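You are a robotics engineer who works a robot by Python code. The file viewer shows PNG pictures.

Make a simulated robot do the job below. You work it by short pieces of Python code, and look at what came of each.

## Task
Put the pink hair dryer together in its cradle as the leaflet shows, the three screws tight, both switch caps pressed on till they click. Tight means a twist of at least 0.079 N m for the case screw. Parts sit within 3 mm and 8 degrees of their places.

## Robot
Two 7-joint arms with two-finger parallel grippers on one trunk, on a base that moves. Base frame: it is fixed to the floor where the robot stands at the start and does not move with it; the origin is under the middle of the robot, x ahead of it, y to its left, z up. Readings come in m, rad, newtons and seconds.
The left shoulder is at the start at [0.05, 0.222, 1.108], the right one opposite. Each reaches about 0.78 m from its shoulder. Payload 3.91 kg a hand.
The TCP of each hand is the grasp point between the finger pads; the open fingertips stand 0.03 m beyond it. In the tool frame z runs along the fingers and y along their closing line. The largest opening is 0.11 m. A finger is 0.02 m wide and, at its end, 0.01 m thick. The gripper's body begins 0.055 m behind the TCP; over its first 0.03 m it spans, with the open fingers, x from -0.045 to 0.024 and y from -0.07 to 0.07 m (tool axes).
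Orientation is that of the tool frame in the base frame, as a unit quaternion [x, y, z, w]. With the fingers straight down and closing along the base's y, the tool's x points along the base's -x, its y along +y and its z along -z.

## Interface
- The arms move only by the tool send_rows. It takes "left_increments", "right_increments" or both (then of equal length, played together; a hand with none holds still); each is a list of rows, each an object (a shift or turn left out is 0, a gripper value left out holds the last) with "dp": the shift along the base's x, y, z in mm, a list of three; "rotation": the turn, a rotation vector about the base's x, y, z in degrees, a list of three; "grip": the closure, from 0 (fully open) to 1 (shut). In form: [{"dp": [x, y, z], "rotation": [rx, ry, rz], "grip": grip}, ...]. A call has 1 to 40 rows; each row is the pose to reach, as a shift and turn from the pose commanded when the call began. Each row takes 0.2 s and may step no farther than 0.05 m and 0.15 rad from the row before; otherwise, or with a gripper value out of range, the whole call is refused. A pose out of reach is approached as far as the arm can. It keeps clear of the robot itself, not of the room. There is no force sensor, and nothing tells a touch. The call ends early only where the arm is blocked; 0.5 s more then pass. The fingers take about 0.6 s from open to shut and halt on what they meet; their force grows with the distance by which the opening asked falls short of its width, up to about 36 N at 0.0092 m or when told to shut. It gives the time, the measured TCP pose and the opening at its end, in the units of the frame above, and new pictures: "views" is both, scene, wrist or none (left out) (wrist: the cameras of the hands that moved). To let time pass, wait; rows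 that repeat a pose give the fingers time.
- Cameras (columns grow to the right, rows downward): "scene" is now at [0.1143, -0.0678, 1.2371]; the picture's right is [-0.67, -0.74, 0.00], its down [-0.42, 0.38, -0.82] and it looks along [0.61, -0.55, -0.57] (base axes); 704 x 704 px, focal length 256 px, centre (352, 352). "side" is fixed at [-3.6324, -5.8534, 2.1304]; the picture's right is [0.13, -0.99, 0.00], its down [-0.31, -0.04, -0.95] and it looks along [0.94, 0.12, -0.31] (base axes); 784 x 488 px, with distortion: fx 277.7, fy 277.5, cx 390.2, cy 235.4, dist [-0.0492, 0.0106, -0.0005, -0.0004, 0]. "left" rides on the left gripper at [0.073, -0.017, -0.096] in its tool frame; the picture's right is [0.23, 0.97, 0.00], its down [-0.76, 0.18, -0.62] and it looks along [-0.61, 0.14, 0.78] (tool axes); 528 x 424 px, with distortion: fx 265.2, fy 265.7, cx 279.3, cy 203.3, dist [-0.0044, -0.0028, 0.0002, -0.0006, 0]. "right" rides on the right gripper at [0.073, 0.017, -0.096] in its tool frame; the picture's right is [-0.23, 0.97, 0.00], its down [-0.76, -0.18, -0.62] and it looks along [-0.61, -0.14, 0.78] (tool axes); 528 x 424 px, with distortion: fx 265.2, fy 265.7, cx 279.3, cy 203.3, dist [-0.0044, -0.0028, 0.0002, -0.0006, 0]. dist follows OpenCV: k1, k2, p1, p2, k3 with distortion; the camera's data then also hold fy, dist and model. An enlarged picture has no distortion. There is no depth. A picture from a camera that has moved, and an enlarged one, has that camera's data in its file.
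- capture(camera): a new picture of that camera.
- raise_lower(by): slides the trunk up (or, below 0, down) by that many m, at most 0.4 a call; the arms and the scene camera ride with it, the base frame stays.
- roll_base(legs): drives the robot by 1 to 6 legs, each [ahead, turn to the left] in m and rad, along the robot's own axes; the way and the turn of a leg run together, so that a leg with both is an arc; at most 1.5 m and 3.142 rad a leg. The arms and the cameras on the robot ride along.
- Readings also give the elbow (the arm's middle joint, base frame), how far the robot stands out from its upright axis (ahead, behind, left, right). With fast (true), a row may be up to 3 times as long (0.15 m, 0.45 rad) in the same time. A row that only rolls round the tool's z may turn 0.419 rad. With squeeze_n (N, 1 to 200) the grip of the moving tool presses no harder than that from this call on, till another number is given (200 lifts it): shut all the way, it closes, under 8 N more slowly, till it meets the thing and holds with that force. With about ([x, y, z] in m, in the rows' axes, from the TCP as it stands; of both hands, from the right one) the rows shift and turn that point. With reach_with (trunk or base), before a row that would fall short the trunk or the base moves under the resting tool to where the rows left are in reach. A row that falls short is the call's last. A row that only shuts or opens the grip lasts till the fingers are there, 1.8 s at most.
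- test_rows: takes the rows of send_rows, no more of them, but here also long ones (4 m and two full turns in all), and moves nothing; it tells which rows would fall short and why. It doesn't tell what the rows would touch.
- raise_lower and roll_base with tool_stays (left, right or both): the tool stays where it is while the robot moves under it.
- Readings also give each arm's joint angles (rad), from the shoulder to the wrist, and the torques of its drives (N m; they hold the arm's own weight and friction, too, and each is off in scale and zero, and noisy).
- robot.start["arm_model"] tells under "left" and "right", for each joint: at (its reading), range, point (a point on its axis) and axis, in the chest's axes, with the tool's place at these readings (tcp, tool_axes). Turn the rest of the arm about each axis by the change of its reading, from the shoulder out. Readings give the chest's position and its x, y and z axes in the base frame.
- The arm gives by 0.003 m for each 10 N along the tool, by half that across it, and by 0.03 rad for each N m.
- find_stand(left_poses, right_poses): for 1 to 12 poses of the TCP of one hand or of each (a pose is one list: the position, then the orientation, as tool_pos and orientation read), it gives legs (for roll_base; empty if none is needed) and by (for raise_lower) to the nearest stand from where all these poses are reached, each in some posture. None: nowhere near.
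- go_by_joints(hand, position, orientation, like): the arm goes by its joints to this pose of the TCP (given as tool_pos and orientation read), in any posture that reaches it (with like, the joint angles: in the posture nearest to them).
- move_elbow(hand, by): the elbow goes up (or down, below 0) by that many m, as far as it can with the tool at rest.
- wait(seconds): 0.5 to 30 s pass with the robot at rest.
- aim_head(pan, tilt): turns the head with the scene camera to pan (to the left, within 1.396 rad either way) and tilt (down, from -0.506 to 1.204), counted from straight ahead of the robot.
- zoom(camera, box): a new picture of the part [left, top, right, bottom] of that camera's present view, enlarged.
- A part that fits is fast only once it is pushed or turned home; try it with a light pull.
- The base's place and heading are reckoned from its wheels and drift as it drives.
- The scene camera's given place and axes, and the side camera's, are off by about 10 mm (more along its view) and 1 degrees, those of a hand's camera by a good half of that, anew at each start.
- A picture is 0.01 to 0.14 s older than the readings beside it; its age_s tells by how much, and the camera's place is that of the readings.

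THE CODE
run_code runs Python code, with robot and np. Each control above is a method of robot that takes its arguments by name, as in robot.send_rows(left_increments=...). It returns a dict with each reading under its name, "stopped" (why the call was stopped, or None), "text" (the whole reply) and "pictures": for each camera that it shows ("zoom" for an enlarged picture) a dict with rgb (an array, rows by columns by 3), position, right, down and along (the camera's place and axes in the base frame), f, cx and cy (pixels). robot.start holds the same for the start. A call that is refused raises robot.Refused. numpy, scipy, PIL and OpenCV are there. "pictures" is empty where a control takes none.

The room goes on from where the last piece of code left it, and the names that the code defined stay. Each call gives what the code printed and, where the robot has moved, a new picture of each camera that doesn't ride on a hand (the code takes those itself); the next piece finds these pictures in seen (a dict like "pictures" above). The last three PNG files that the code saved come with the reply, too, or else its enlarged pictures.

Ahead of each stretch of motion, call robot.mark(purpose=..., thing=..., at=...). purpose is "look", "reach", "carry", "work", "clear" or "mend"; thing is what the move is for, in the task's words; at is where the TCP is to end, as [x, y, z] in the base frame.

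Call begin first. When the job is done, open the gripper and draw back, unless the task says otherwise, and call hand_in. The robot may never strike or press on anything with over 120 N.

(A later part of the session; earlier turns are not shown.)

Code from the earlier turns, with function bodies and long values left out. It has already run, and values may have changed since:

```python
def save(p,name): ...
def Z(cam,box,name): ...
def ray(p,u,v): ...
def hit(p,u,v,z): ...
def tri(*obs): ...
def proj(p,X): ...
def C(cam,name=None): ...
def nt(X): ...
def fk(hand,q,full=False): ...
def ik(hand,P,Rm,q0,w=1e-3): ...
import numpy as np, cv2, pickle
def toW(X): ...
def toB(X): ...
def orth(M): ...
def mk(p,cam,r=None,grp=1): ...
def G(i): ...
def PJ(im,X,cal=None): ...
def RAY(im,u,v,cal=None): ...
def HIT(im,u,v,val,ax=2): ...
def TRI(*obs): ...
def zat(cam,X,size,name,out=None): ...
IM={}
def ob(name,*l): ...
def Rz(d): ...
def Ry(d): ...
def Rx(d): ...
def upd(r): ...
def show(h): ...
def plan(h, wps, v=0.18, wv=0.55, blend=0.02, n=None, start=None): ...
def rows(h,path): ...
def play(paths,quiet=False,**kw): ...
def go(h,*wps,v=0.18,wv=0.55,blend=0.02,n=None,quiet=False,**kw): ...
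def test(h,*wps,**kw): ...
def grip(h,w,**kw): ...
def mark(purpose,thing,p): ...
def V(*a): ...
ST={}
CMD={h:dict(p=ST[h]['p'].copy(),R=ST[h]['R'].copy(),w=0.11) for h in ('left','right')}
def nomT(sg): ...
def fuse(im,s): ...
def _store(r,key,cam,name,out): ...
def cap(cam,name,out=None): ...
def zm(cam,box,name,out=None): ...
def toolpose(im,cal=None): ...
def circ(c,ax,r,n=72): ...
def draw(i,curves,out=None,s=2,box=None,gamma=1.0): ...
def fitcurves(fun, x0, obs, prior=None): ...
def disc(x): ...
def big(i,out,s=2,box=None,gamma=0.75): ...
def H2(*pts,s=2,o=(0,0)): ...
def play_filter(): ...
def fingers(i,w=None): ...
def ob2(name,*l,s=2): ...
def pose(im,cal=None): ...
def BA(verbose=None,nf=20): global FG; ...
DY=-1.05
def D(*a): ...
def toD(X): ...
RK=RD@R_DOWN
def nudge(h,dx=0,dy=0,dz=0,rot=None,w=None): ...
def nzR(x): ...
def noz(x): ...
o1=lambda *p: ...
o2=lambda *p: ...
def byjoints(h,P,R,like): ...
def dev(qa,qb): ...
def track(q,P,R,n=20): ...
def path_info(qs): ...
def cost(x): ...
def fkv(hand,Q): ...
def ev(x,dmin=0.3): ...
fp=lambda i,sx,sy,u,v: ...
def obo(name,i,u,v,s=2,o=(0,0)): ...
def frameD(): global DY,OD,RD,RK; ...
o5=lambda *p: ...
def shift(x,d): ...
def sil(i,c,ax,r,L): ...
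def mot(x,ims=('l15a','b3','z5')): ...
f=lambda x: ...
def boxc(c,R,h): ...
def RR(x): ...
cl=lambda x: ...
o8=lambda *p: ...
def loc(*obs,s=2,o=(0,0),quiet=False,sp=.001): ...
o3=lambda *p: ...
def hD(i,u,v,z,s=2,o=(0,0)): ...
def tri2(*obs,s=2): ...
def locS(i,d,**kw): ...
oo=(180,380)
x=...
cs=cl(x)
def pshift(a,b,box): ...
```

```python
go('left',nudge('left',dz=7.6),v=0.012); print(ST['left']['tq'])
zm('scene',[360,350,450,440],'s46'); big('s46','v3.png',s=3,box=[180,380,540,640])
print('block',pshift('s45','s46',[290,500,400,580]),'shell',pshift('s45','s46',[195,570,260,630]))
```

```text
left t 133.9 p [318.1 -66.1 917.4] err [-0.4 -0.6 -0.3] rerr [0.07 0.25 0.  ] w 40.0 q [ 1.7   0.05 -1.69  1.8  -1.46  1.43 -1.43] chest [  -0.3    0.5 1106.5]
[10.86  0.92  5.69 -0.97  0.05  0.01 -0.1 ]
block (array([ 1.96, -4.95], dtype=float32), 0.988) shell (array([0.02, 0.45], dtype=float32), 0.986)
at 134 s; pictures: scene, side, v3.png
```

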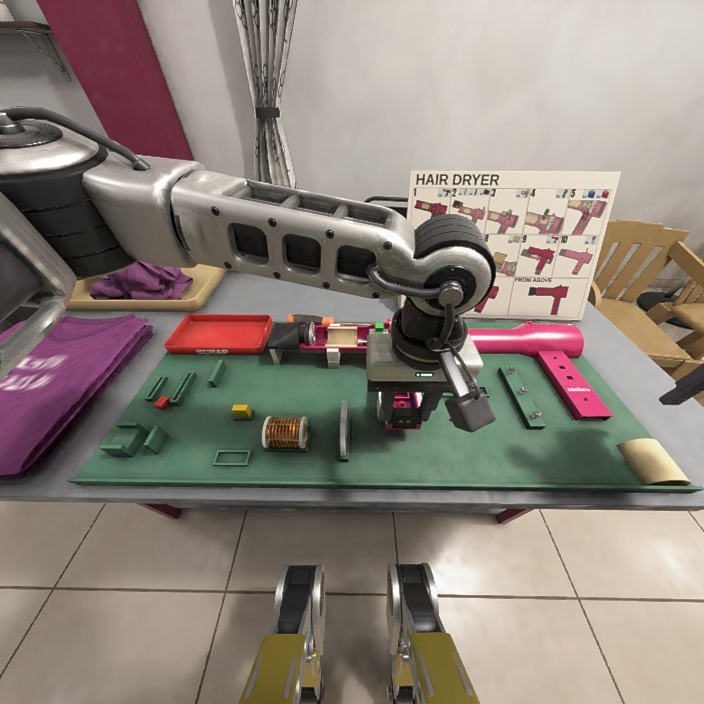

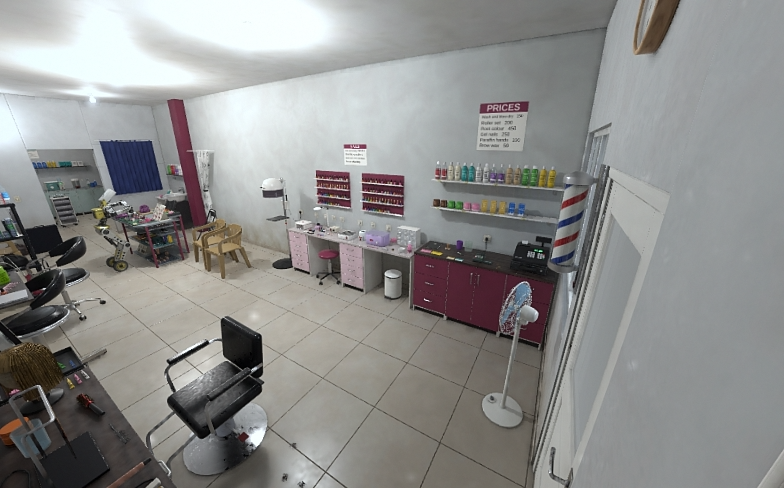

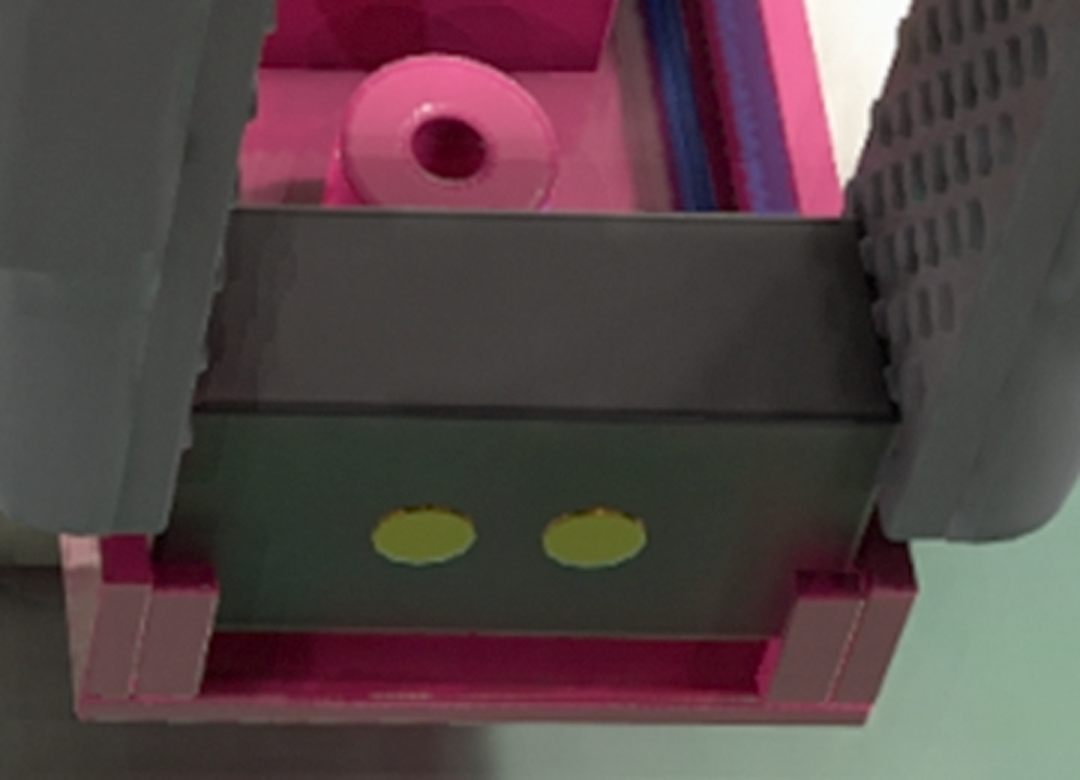

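```python
c0=CMD['left']['p'].copy()
mark('work','terminal block',c0+V(0,0,-8))
go('left',nudge('left',dz=14),v=0.03)
go('left',nudge('left',dx=-0.2,dy=-0.15,dz=-17.8),v=0.016); print(ST['left']['tq'])
assert (ST['left']['p']-CMD['left']['p'])[2]<0.003
go('left',nudge('left',dz=-4.8),v=0.01); print(ST['left']['tq'])
zm('scene',[265,290,385,380],'s47b'); print('barrel',pshift('s44b','s47b',[200,300,560,425]),'post',pshift('s44b','s47b',[350,460,460,560]))
zm('scene',[360,350,450,440],'s47'); print('block',pshift('s45','s47',[290,500,400,580]),'shell',pshift('s45','s47',[195,570,260,630]))
big('s47','v3.png',s=3,box=[180,380,540,640])
```

```text
left t 135.3 p [319.2 -66.  932.5] err [ 0.7 -0.5  0.8] rerr [0.07 0.25 0.  ] w 40.0 q [ 1.73  0.06 -1.66  1.8  -1.43  1.46 -1.43] chest [  -0.3    0.5 1106.5]
left t 137.0 p [318.7 -65.7 914.8] err [ 0.4 -0.   0.9] rerr [-0.02  0.11  0.  ] w 40.0 q [ 1.7   0.05 -1.69  1.8  -1.47  1.43 -1.43] chest [  -0.4    0.6 1106.6]
[ 9.51 -0.11  4.98 -0.94 -0.1  -0.15 -0.03]
left t 138.2 p [318.7 -65.9 914.5] err [ 0.4 -0.2  5.4] rerr [-0.11 -0.02  0.14] w 40.0 q [ 1.7   0.05 -1.69  1.8  -1.47  1.43 -1.43] chest [  -0.8    0.7 1106.6]
[ 6.33 -0.76  1.6  -0.78 -0.3  -0.48 -0.07]
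barrel (array([-0.22, -0.43], dtype=float32), 0.996) post (array([ 0.43, -0.12], dtype=float32), 0.994)
block (array([-2.79,  2.56], dtype=float32), 0.995) shell (array([-3.22,  0.19], dtype=float32), 0.99)
at 138 s; pictures: scene, side, v3.png
```

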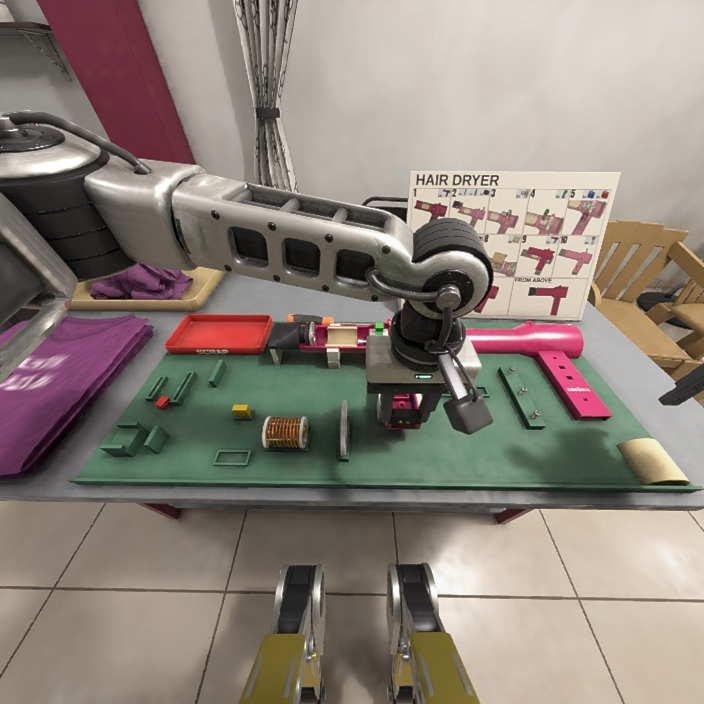

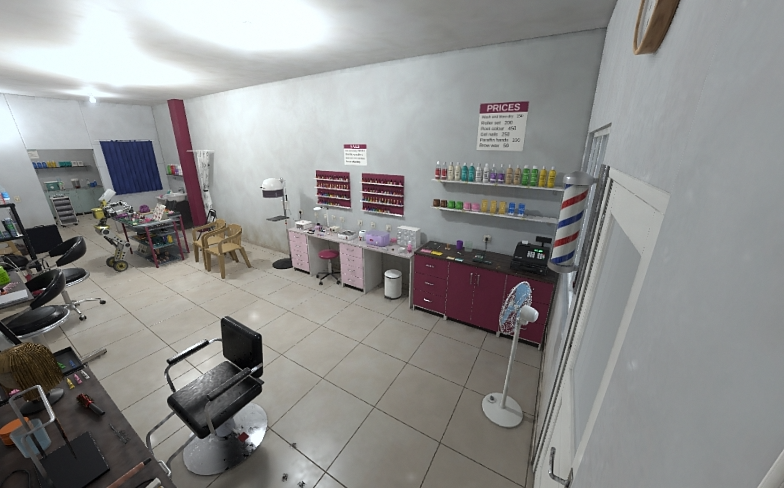

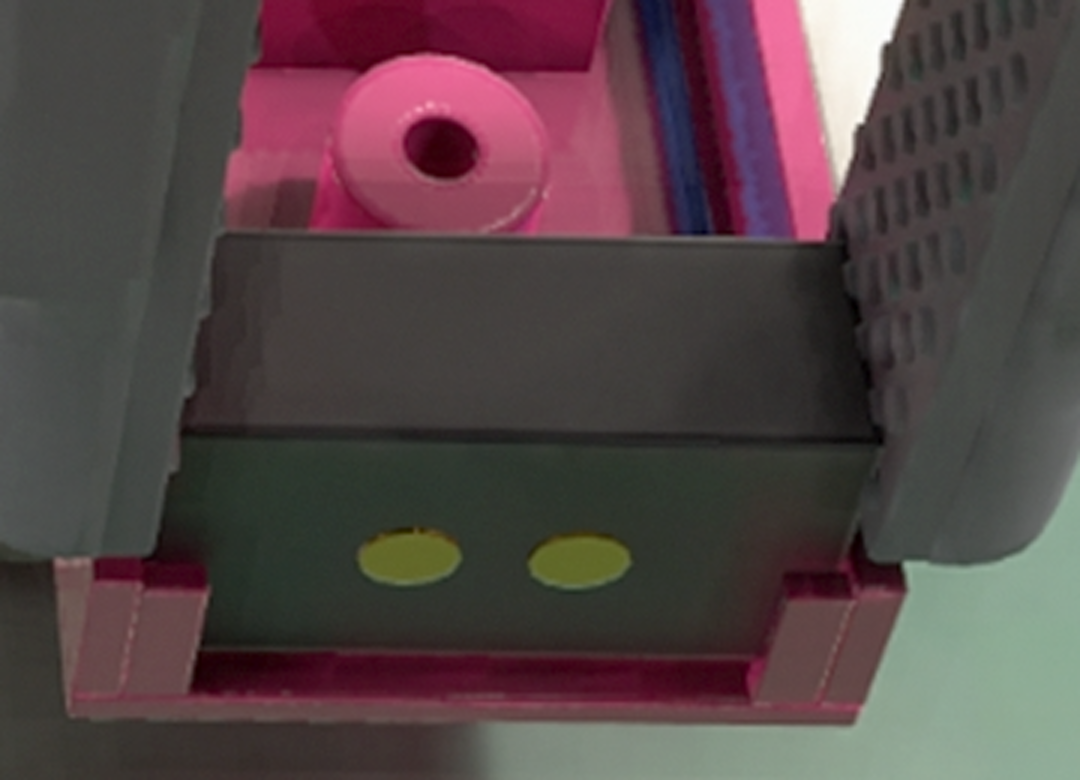

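```python
go('left',nudge('left',dz=8.2),v=0.012); print(ST['left']['tq'])
zm('scene',[360,350,450,440],'s48'); big('s48','v3.png',s=3,box=[180,380,540,640])
print('block',pshift('s47','s48',[290,500,400,580]),'shell',pshift('s47','s48',[195,570,260,630]))
```

```text
left t 139.7 p [318.3 -65.7 917.4] err [ 0.  -0.1  0.1] rerr [-0.02  0.11  0.  ] w 40.0 q [ 1.7   0.05 -1.69  1.8  -1.46  1.44 -1.43] chest [  -0.3    0.4 1106.5]
[10.89  1.05  5.65 -0.51  0.07 -0.03 -0.06]
block (array([ 2.13, -4.66], dtype=float32), 0.988) shell (array([-0.19,  0.86], dtype=float32), 0.99)
at 140 s; pictures: scene, side, v3.png
```

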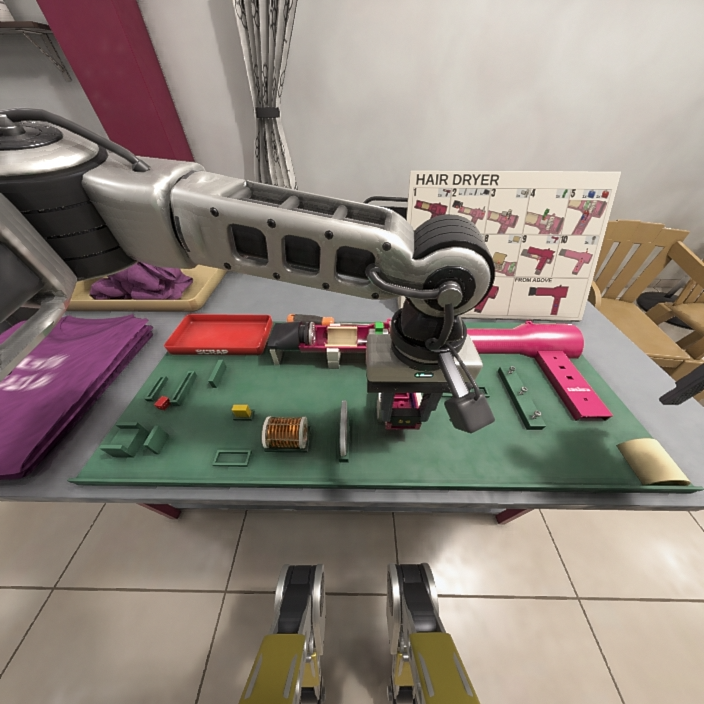

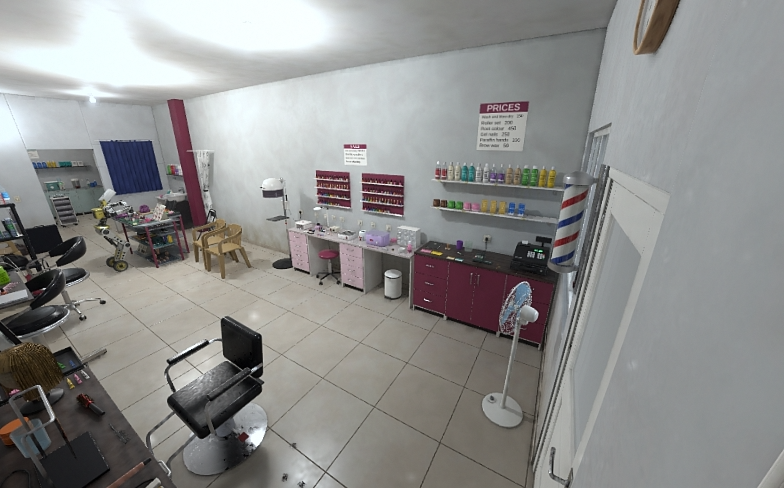

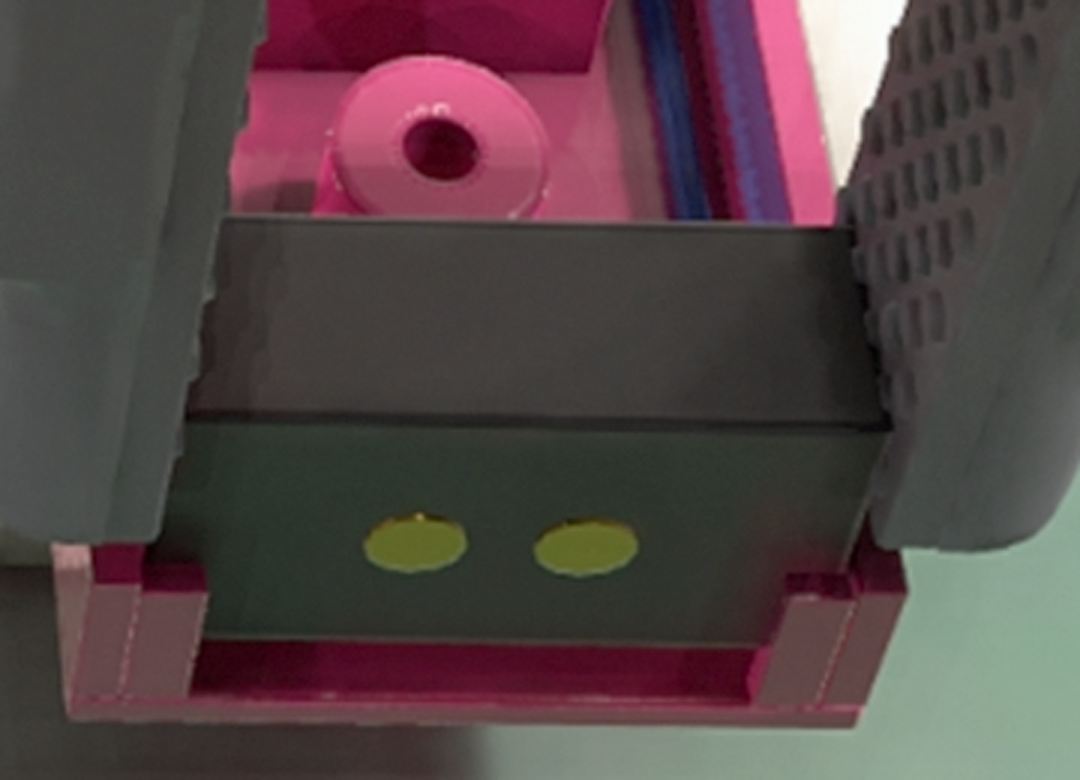

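```python
mark('carry','terminal block',CMD['left']['p']+V(0,0,-4))
go('left',nudge('left',dz=-4.0),v=0.012)
mark('clear','terminal block',D(-169,0,85))
grip('left',0.052)
mark('reach','yellow capacitor',V(353.1,182.1,879))
go('left',(D(-169,0.9,60),RK,0.052),(V(325,-40,962),RK,0.045),(V(350,150,955),RK,0.036),(V(353,182,900),RK,0.036),v=0.2)
zat('left',V(353,182,857),0.06,'l35a'); zat('scene',V(353,182,850),0.06,'s49'); zm('scene',[360,350,450,440],'s50')
big('l35a','v1.png'); big('s49','v2.png'); big('s50','v3.png')
```

```text
left t 141.0 p [318.7 -66.8 914.7] err [ 0.5 -1.2  1.4] rerr [0.   0.   0.25] w 40.0 q [ 1.7   0.05 -1.69  1.8  -1.47  1.43 -1.42] chest [  -0.4    0.7 1106.6]
left t 141.5 p [317.9 -66.4 913.1] err [-0.4 -0.8 -0.2] rerr [-0.13  0.09  0.  ] w 52.2 q [ 1.7   0.05 -1.69  1.8  -1.47  1.43 -1.43] chest [  -0.3    0.5 1106.5]
left t 144.1 p [354.  180.6 899.2] err [ 1.  -1.4 -0.8] rerr [-0.23 -0.04  0.  ] w 35.8 q [ 1.67  0.92 -1.74  2.18 -1.58  1.46 -1.91] chest [  -0.3    0.4 1106. ]
at 144 s; pictures: scene, side, v1.png, v2.png, v3.png
```

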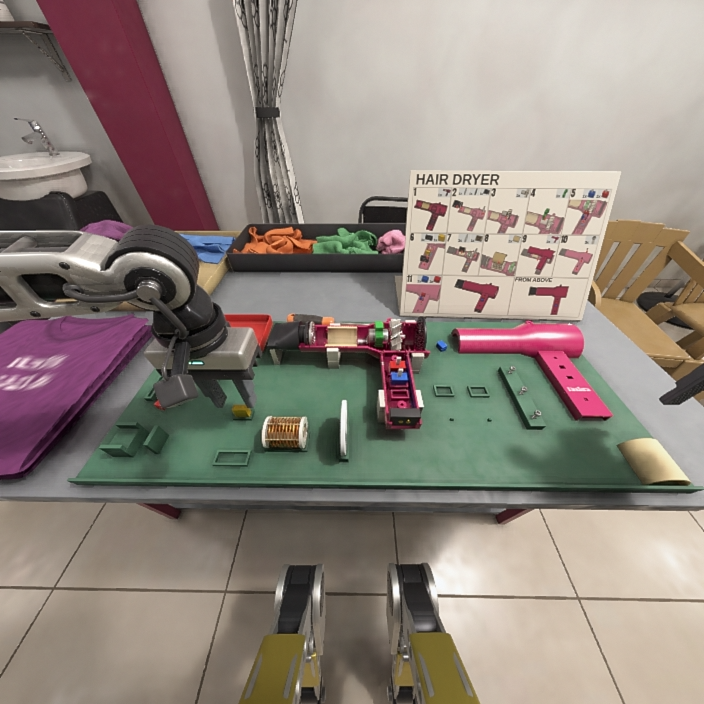

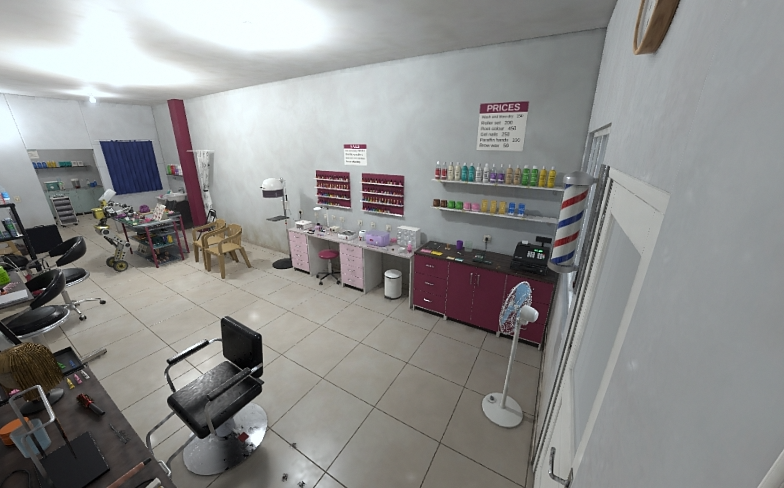

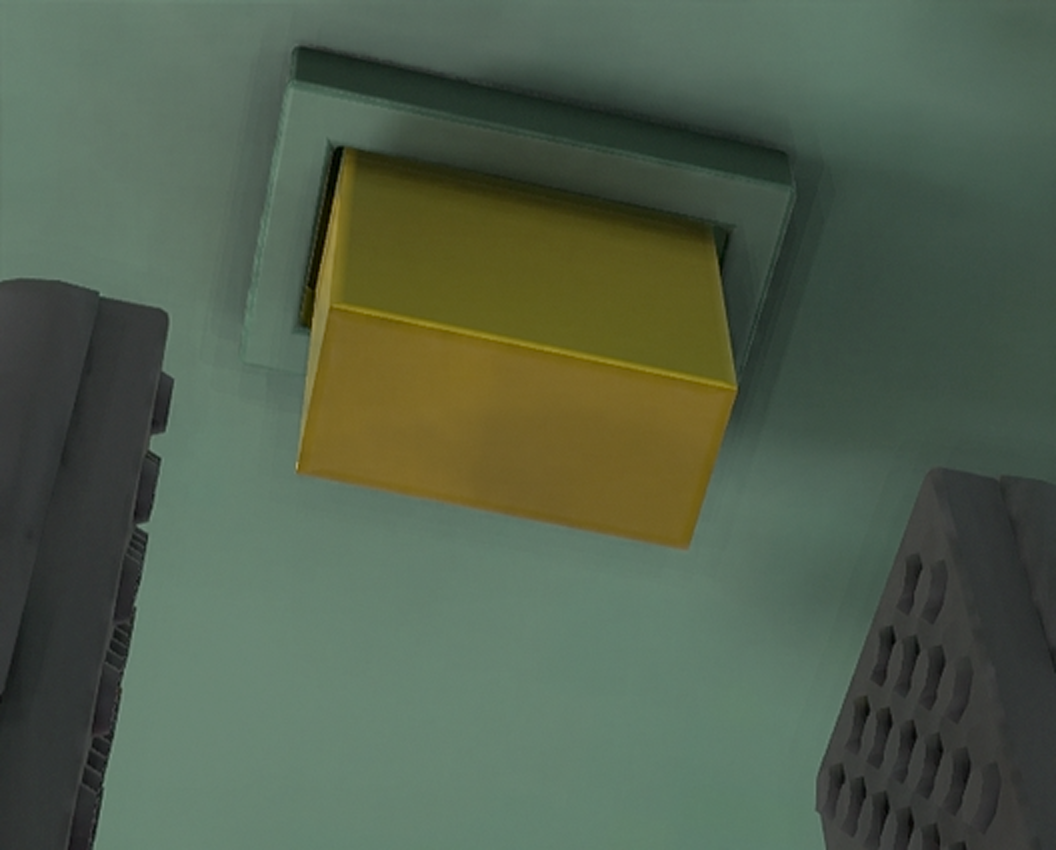

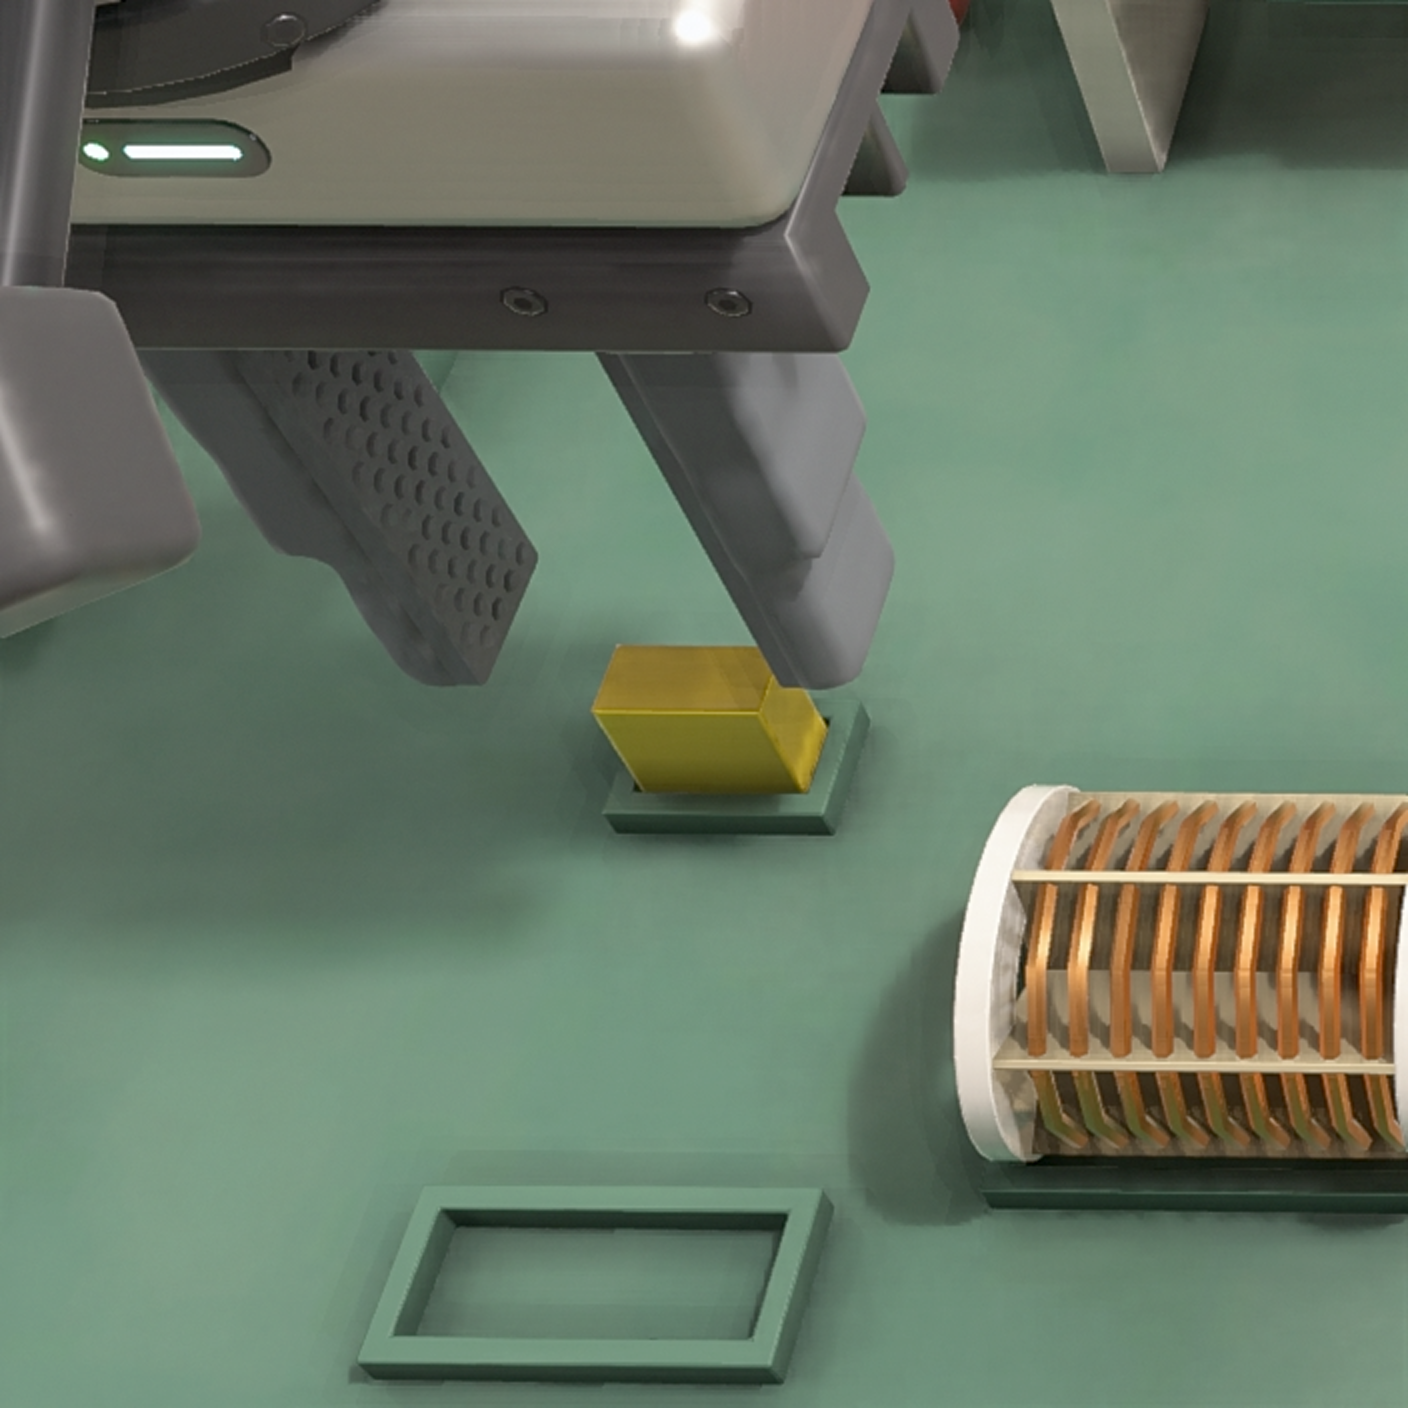

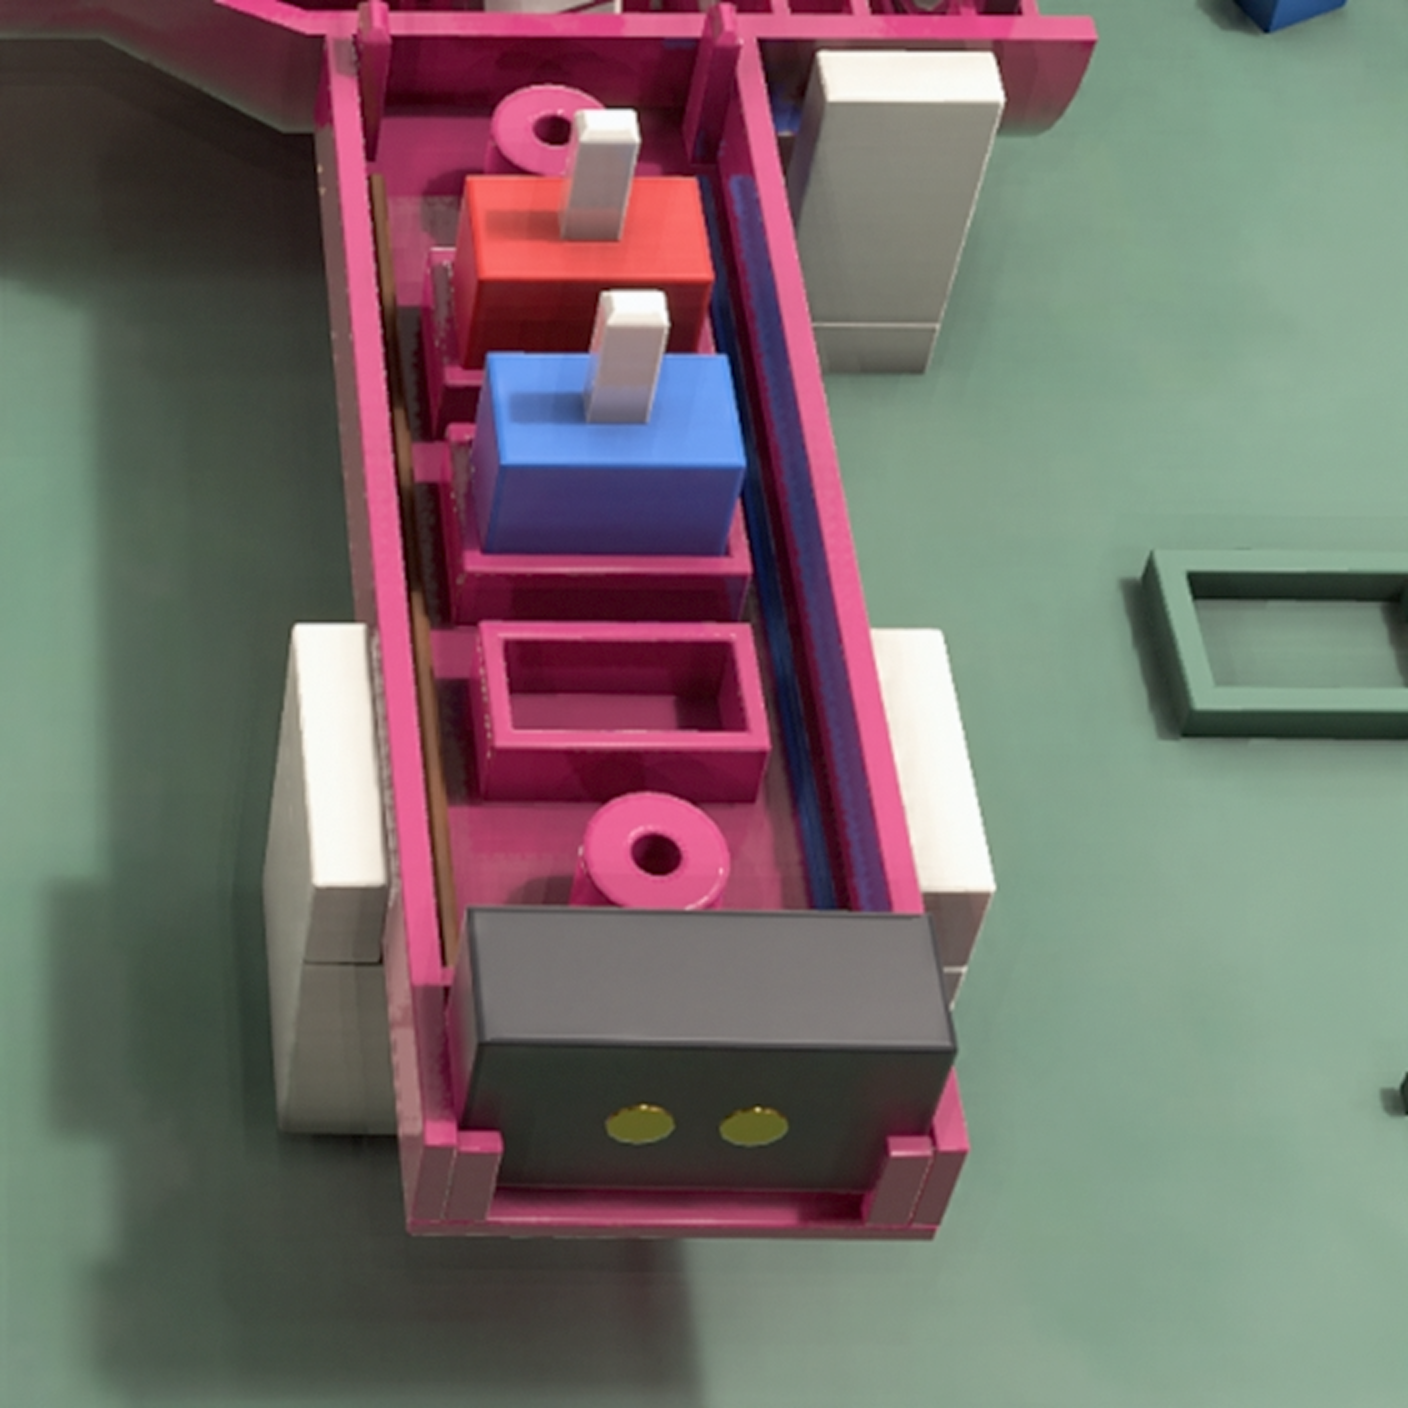

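```python
A=dict(nr=(332,305),nl=(737,388),fl=(689,549),fr=(297,472)); B=dict(fl=(617,645),nr=(759,712),nl=(594,711))
for k in B: X,e=tri2(('l35a',)+A[k],('s49',)+B[k]); print(k,(X*1e3).round(1),e)
T={k:HIT('l35a',*H2(A[k])[0],0.8567) for k in A}; print({k:(v*1e3).round(1) for k,v in T.items()})
c=np.mean(list(T.values()),0); print(c*1e3, np.degrees(np.arctan2(-(T['fl']+T['nl']-T['fr']-T['nr'])[0],(T['fl']+T['nl']-T['fr']-T['nr'])[1])))
print(toolpose('l35a')[0]*1e3)
cap('left','L35'); big('L35','v1.png')
zat('scene',V(300,50,860),0.16,'s51'); big('s51','v2.png',gamma=1.2)
```

```text
fl [357.8 192.2 858.2] [0.32, 0.32]
nr [347.7 170.8 857.7] [0.3, 0.3]
nl [348.5 192.6 857.1] [0.3, 0.3]
{'nr': array([348.5, 170.8, 856.7]), 'nl': array([348.9, 192.6, 856.7]), 'fl': array([358.9, 192.5, 856.7]), 'fr': array([358.5, 170.5, 856.7])}
[353.6993 181.5932 856.7   ] -1.196645099442837
[353.9556 181.6219 899.9122]
at 144 s; pictures: v1.png, v2.png
```

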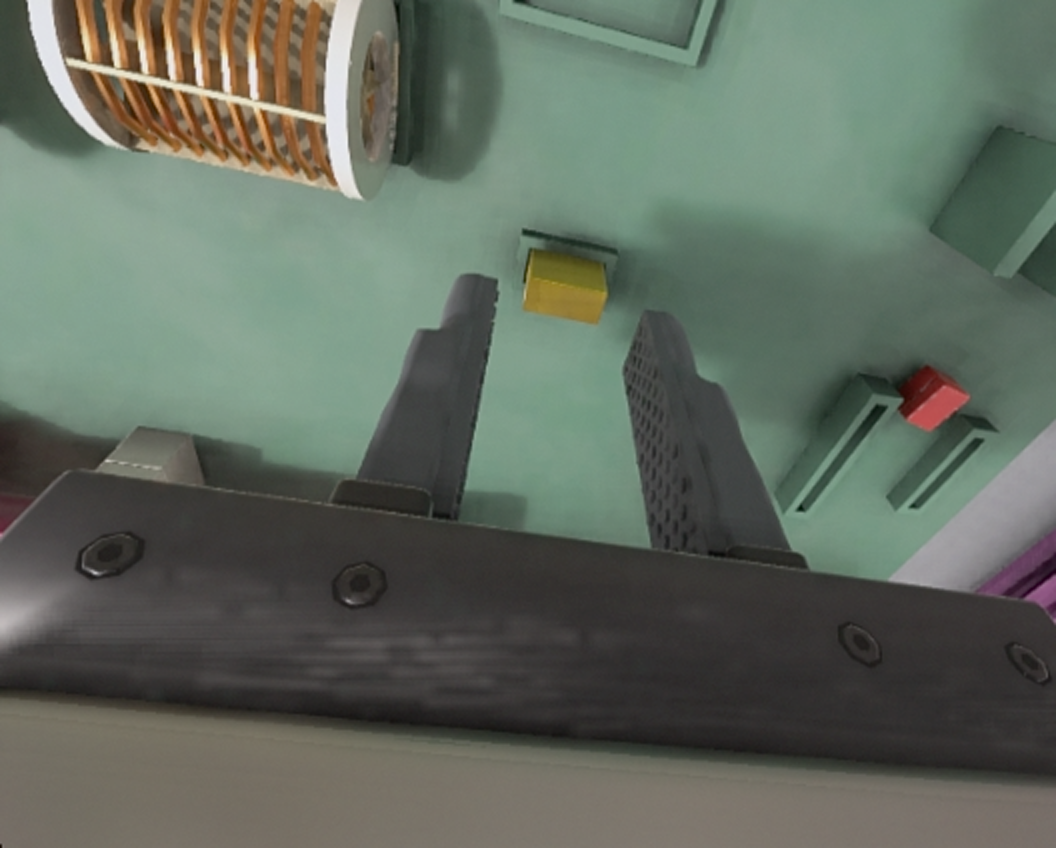

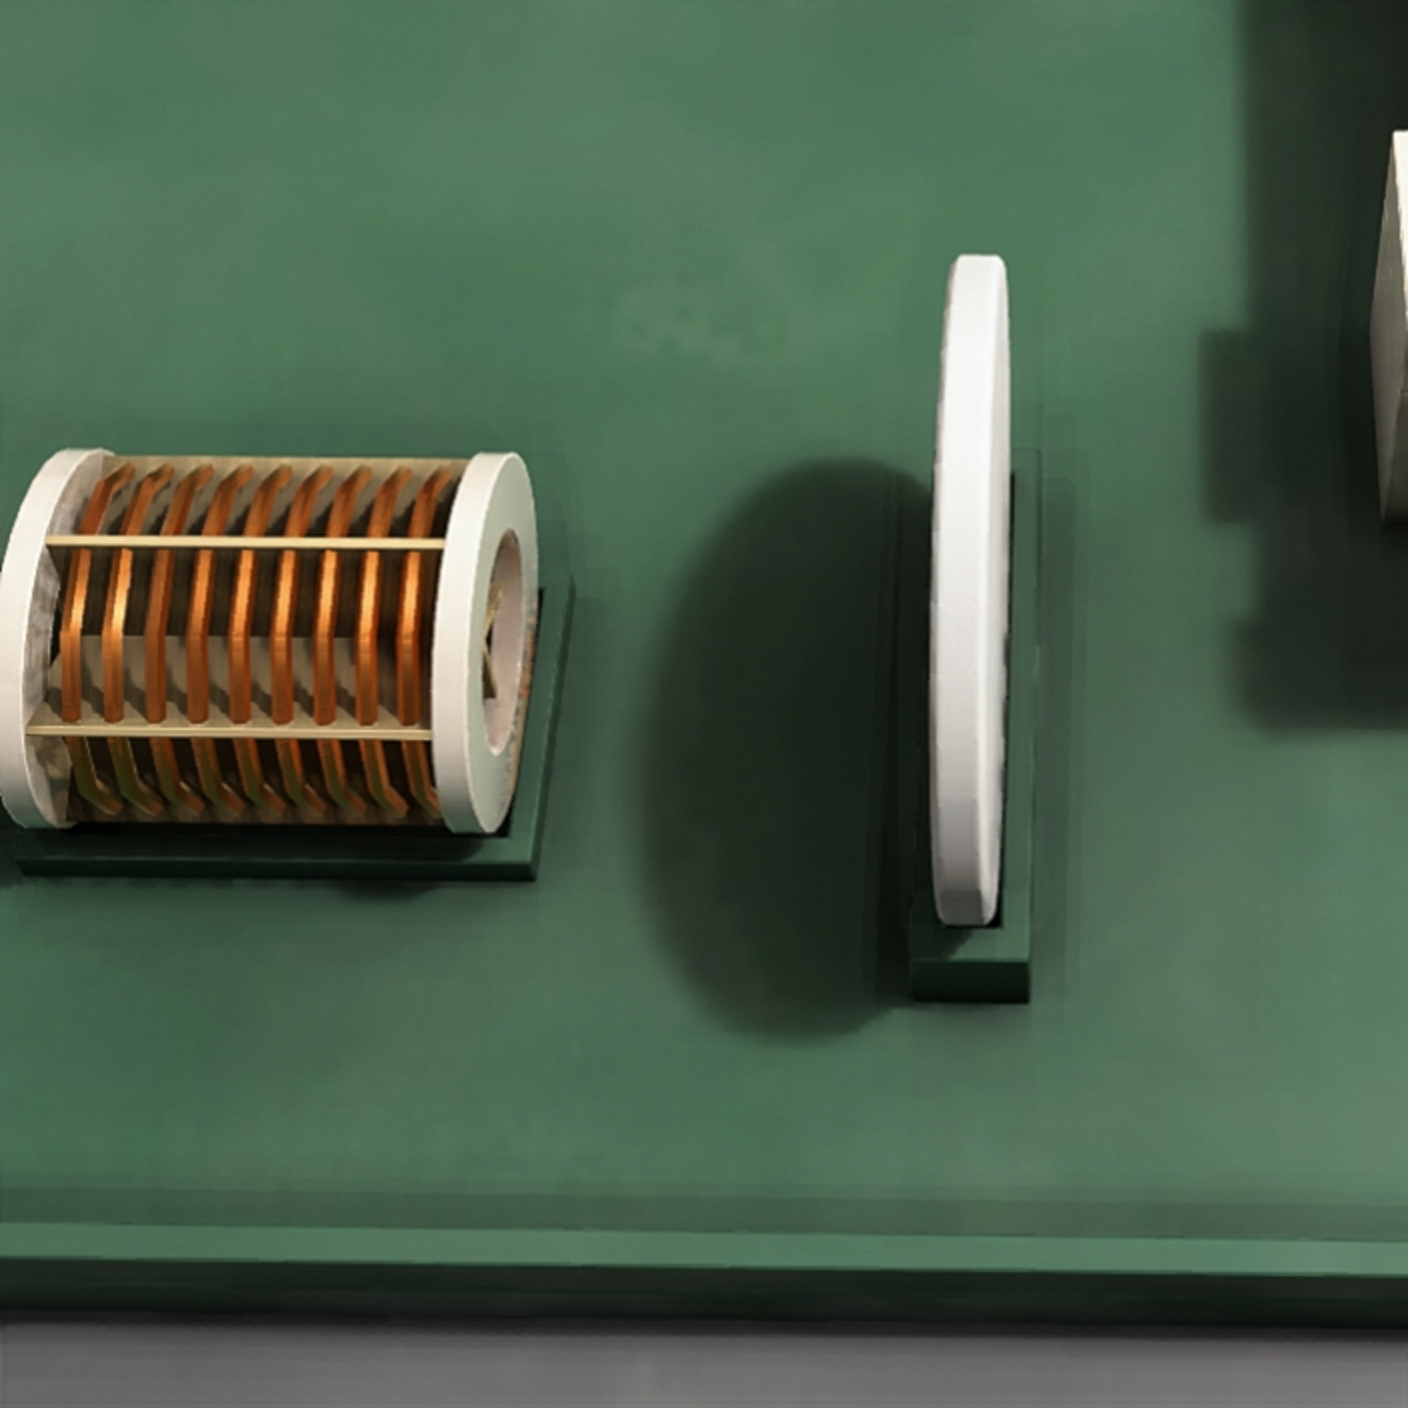

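```python
zm('left',[0,0,260,209],'l35h'); zm('left',[420,160,508,231],'l35c')
go('left',V(352.8,182,878.5),v=0.06)
grip('left',0.0,squeeze_n=25)
zat('left',V(353.5,181.7,857),0.06,'l36a'); big('l36a','v1.png')
mark('carry','yellow capacitor',D(-125.9,0,33))
go('left',(V(352.8,182,900),RK),(V(354,160,968),RK),(V(361,-35,970),RK),(D(-126.2,0.6,52),RK),v=0.2)
zat('left',D(-128,0,8),0.07,'l37a'); zm('scene',[345,315,462,432],'s52')
big('l37a','v2.png'); big('s52','v3.png',s=3,box=[180,280,540,600])
```

```text
left t 145.2 p [353.4 182.3 877.1] err [ 0.6  0.3 -1.4] rerr [-0.23 -0.04  0.  ] w 35.8 q [ 1.61  0.91 -1.78  2.17 -1.65  1.41 -1.9 ] chest [  -0.     0.5 1111.2]
left t 146.2 p [353.3 182.4 877. ] err [ 0.5  0.4 -1.5] rerr [-0.23 -0.04  0.  ] w 21.1 q [ 1.61  0.91 -1.78  2.17 -1.65  1.41 -1.9 ] chest [  -0.1    0.5 1111.2]
left t 148.9 p [362.4 -66.8 932.7] err [ 0.4 -0.1 -0.7] rerr [0. 0. 0.] w 21.1 q [ 1.71  0.06 -1.67  1.66 -1.44  1.47 -1.58] chest [  -0.1    0.6 1111. ]
at 149 s; pictures: scene, side, v1.png, v2.png, v3.png
```

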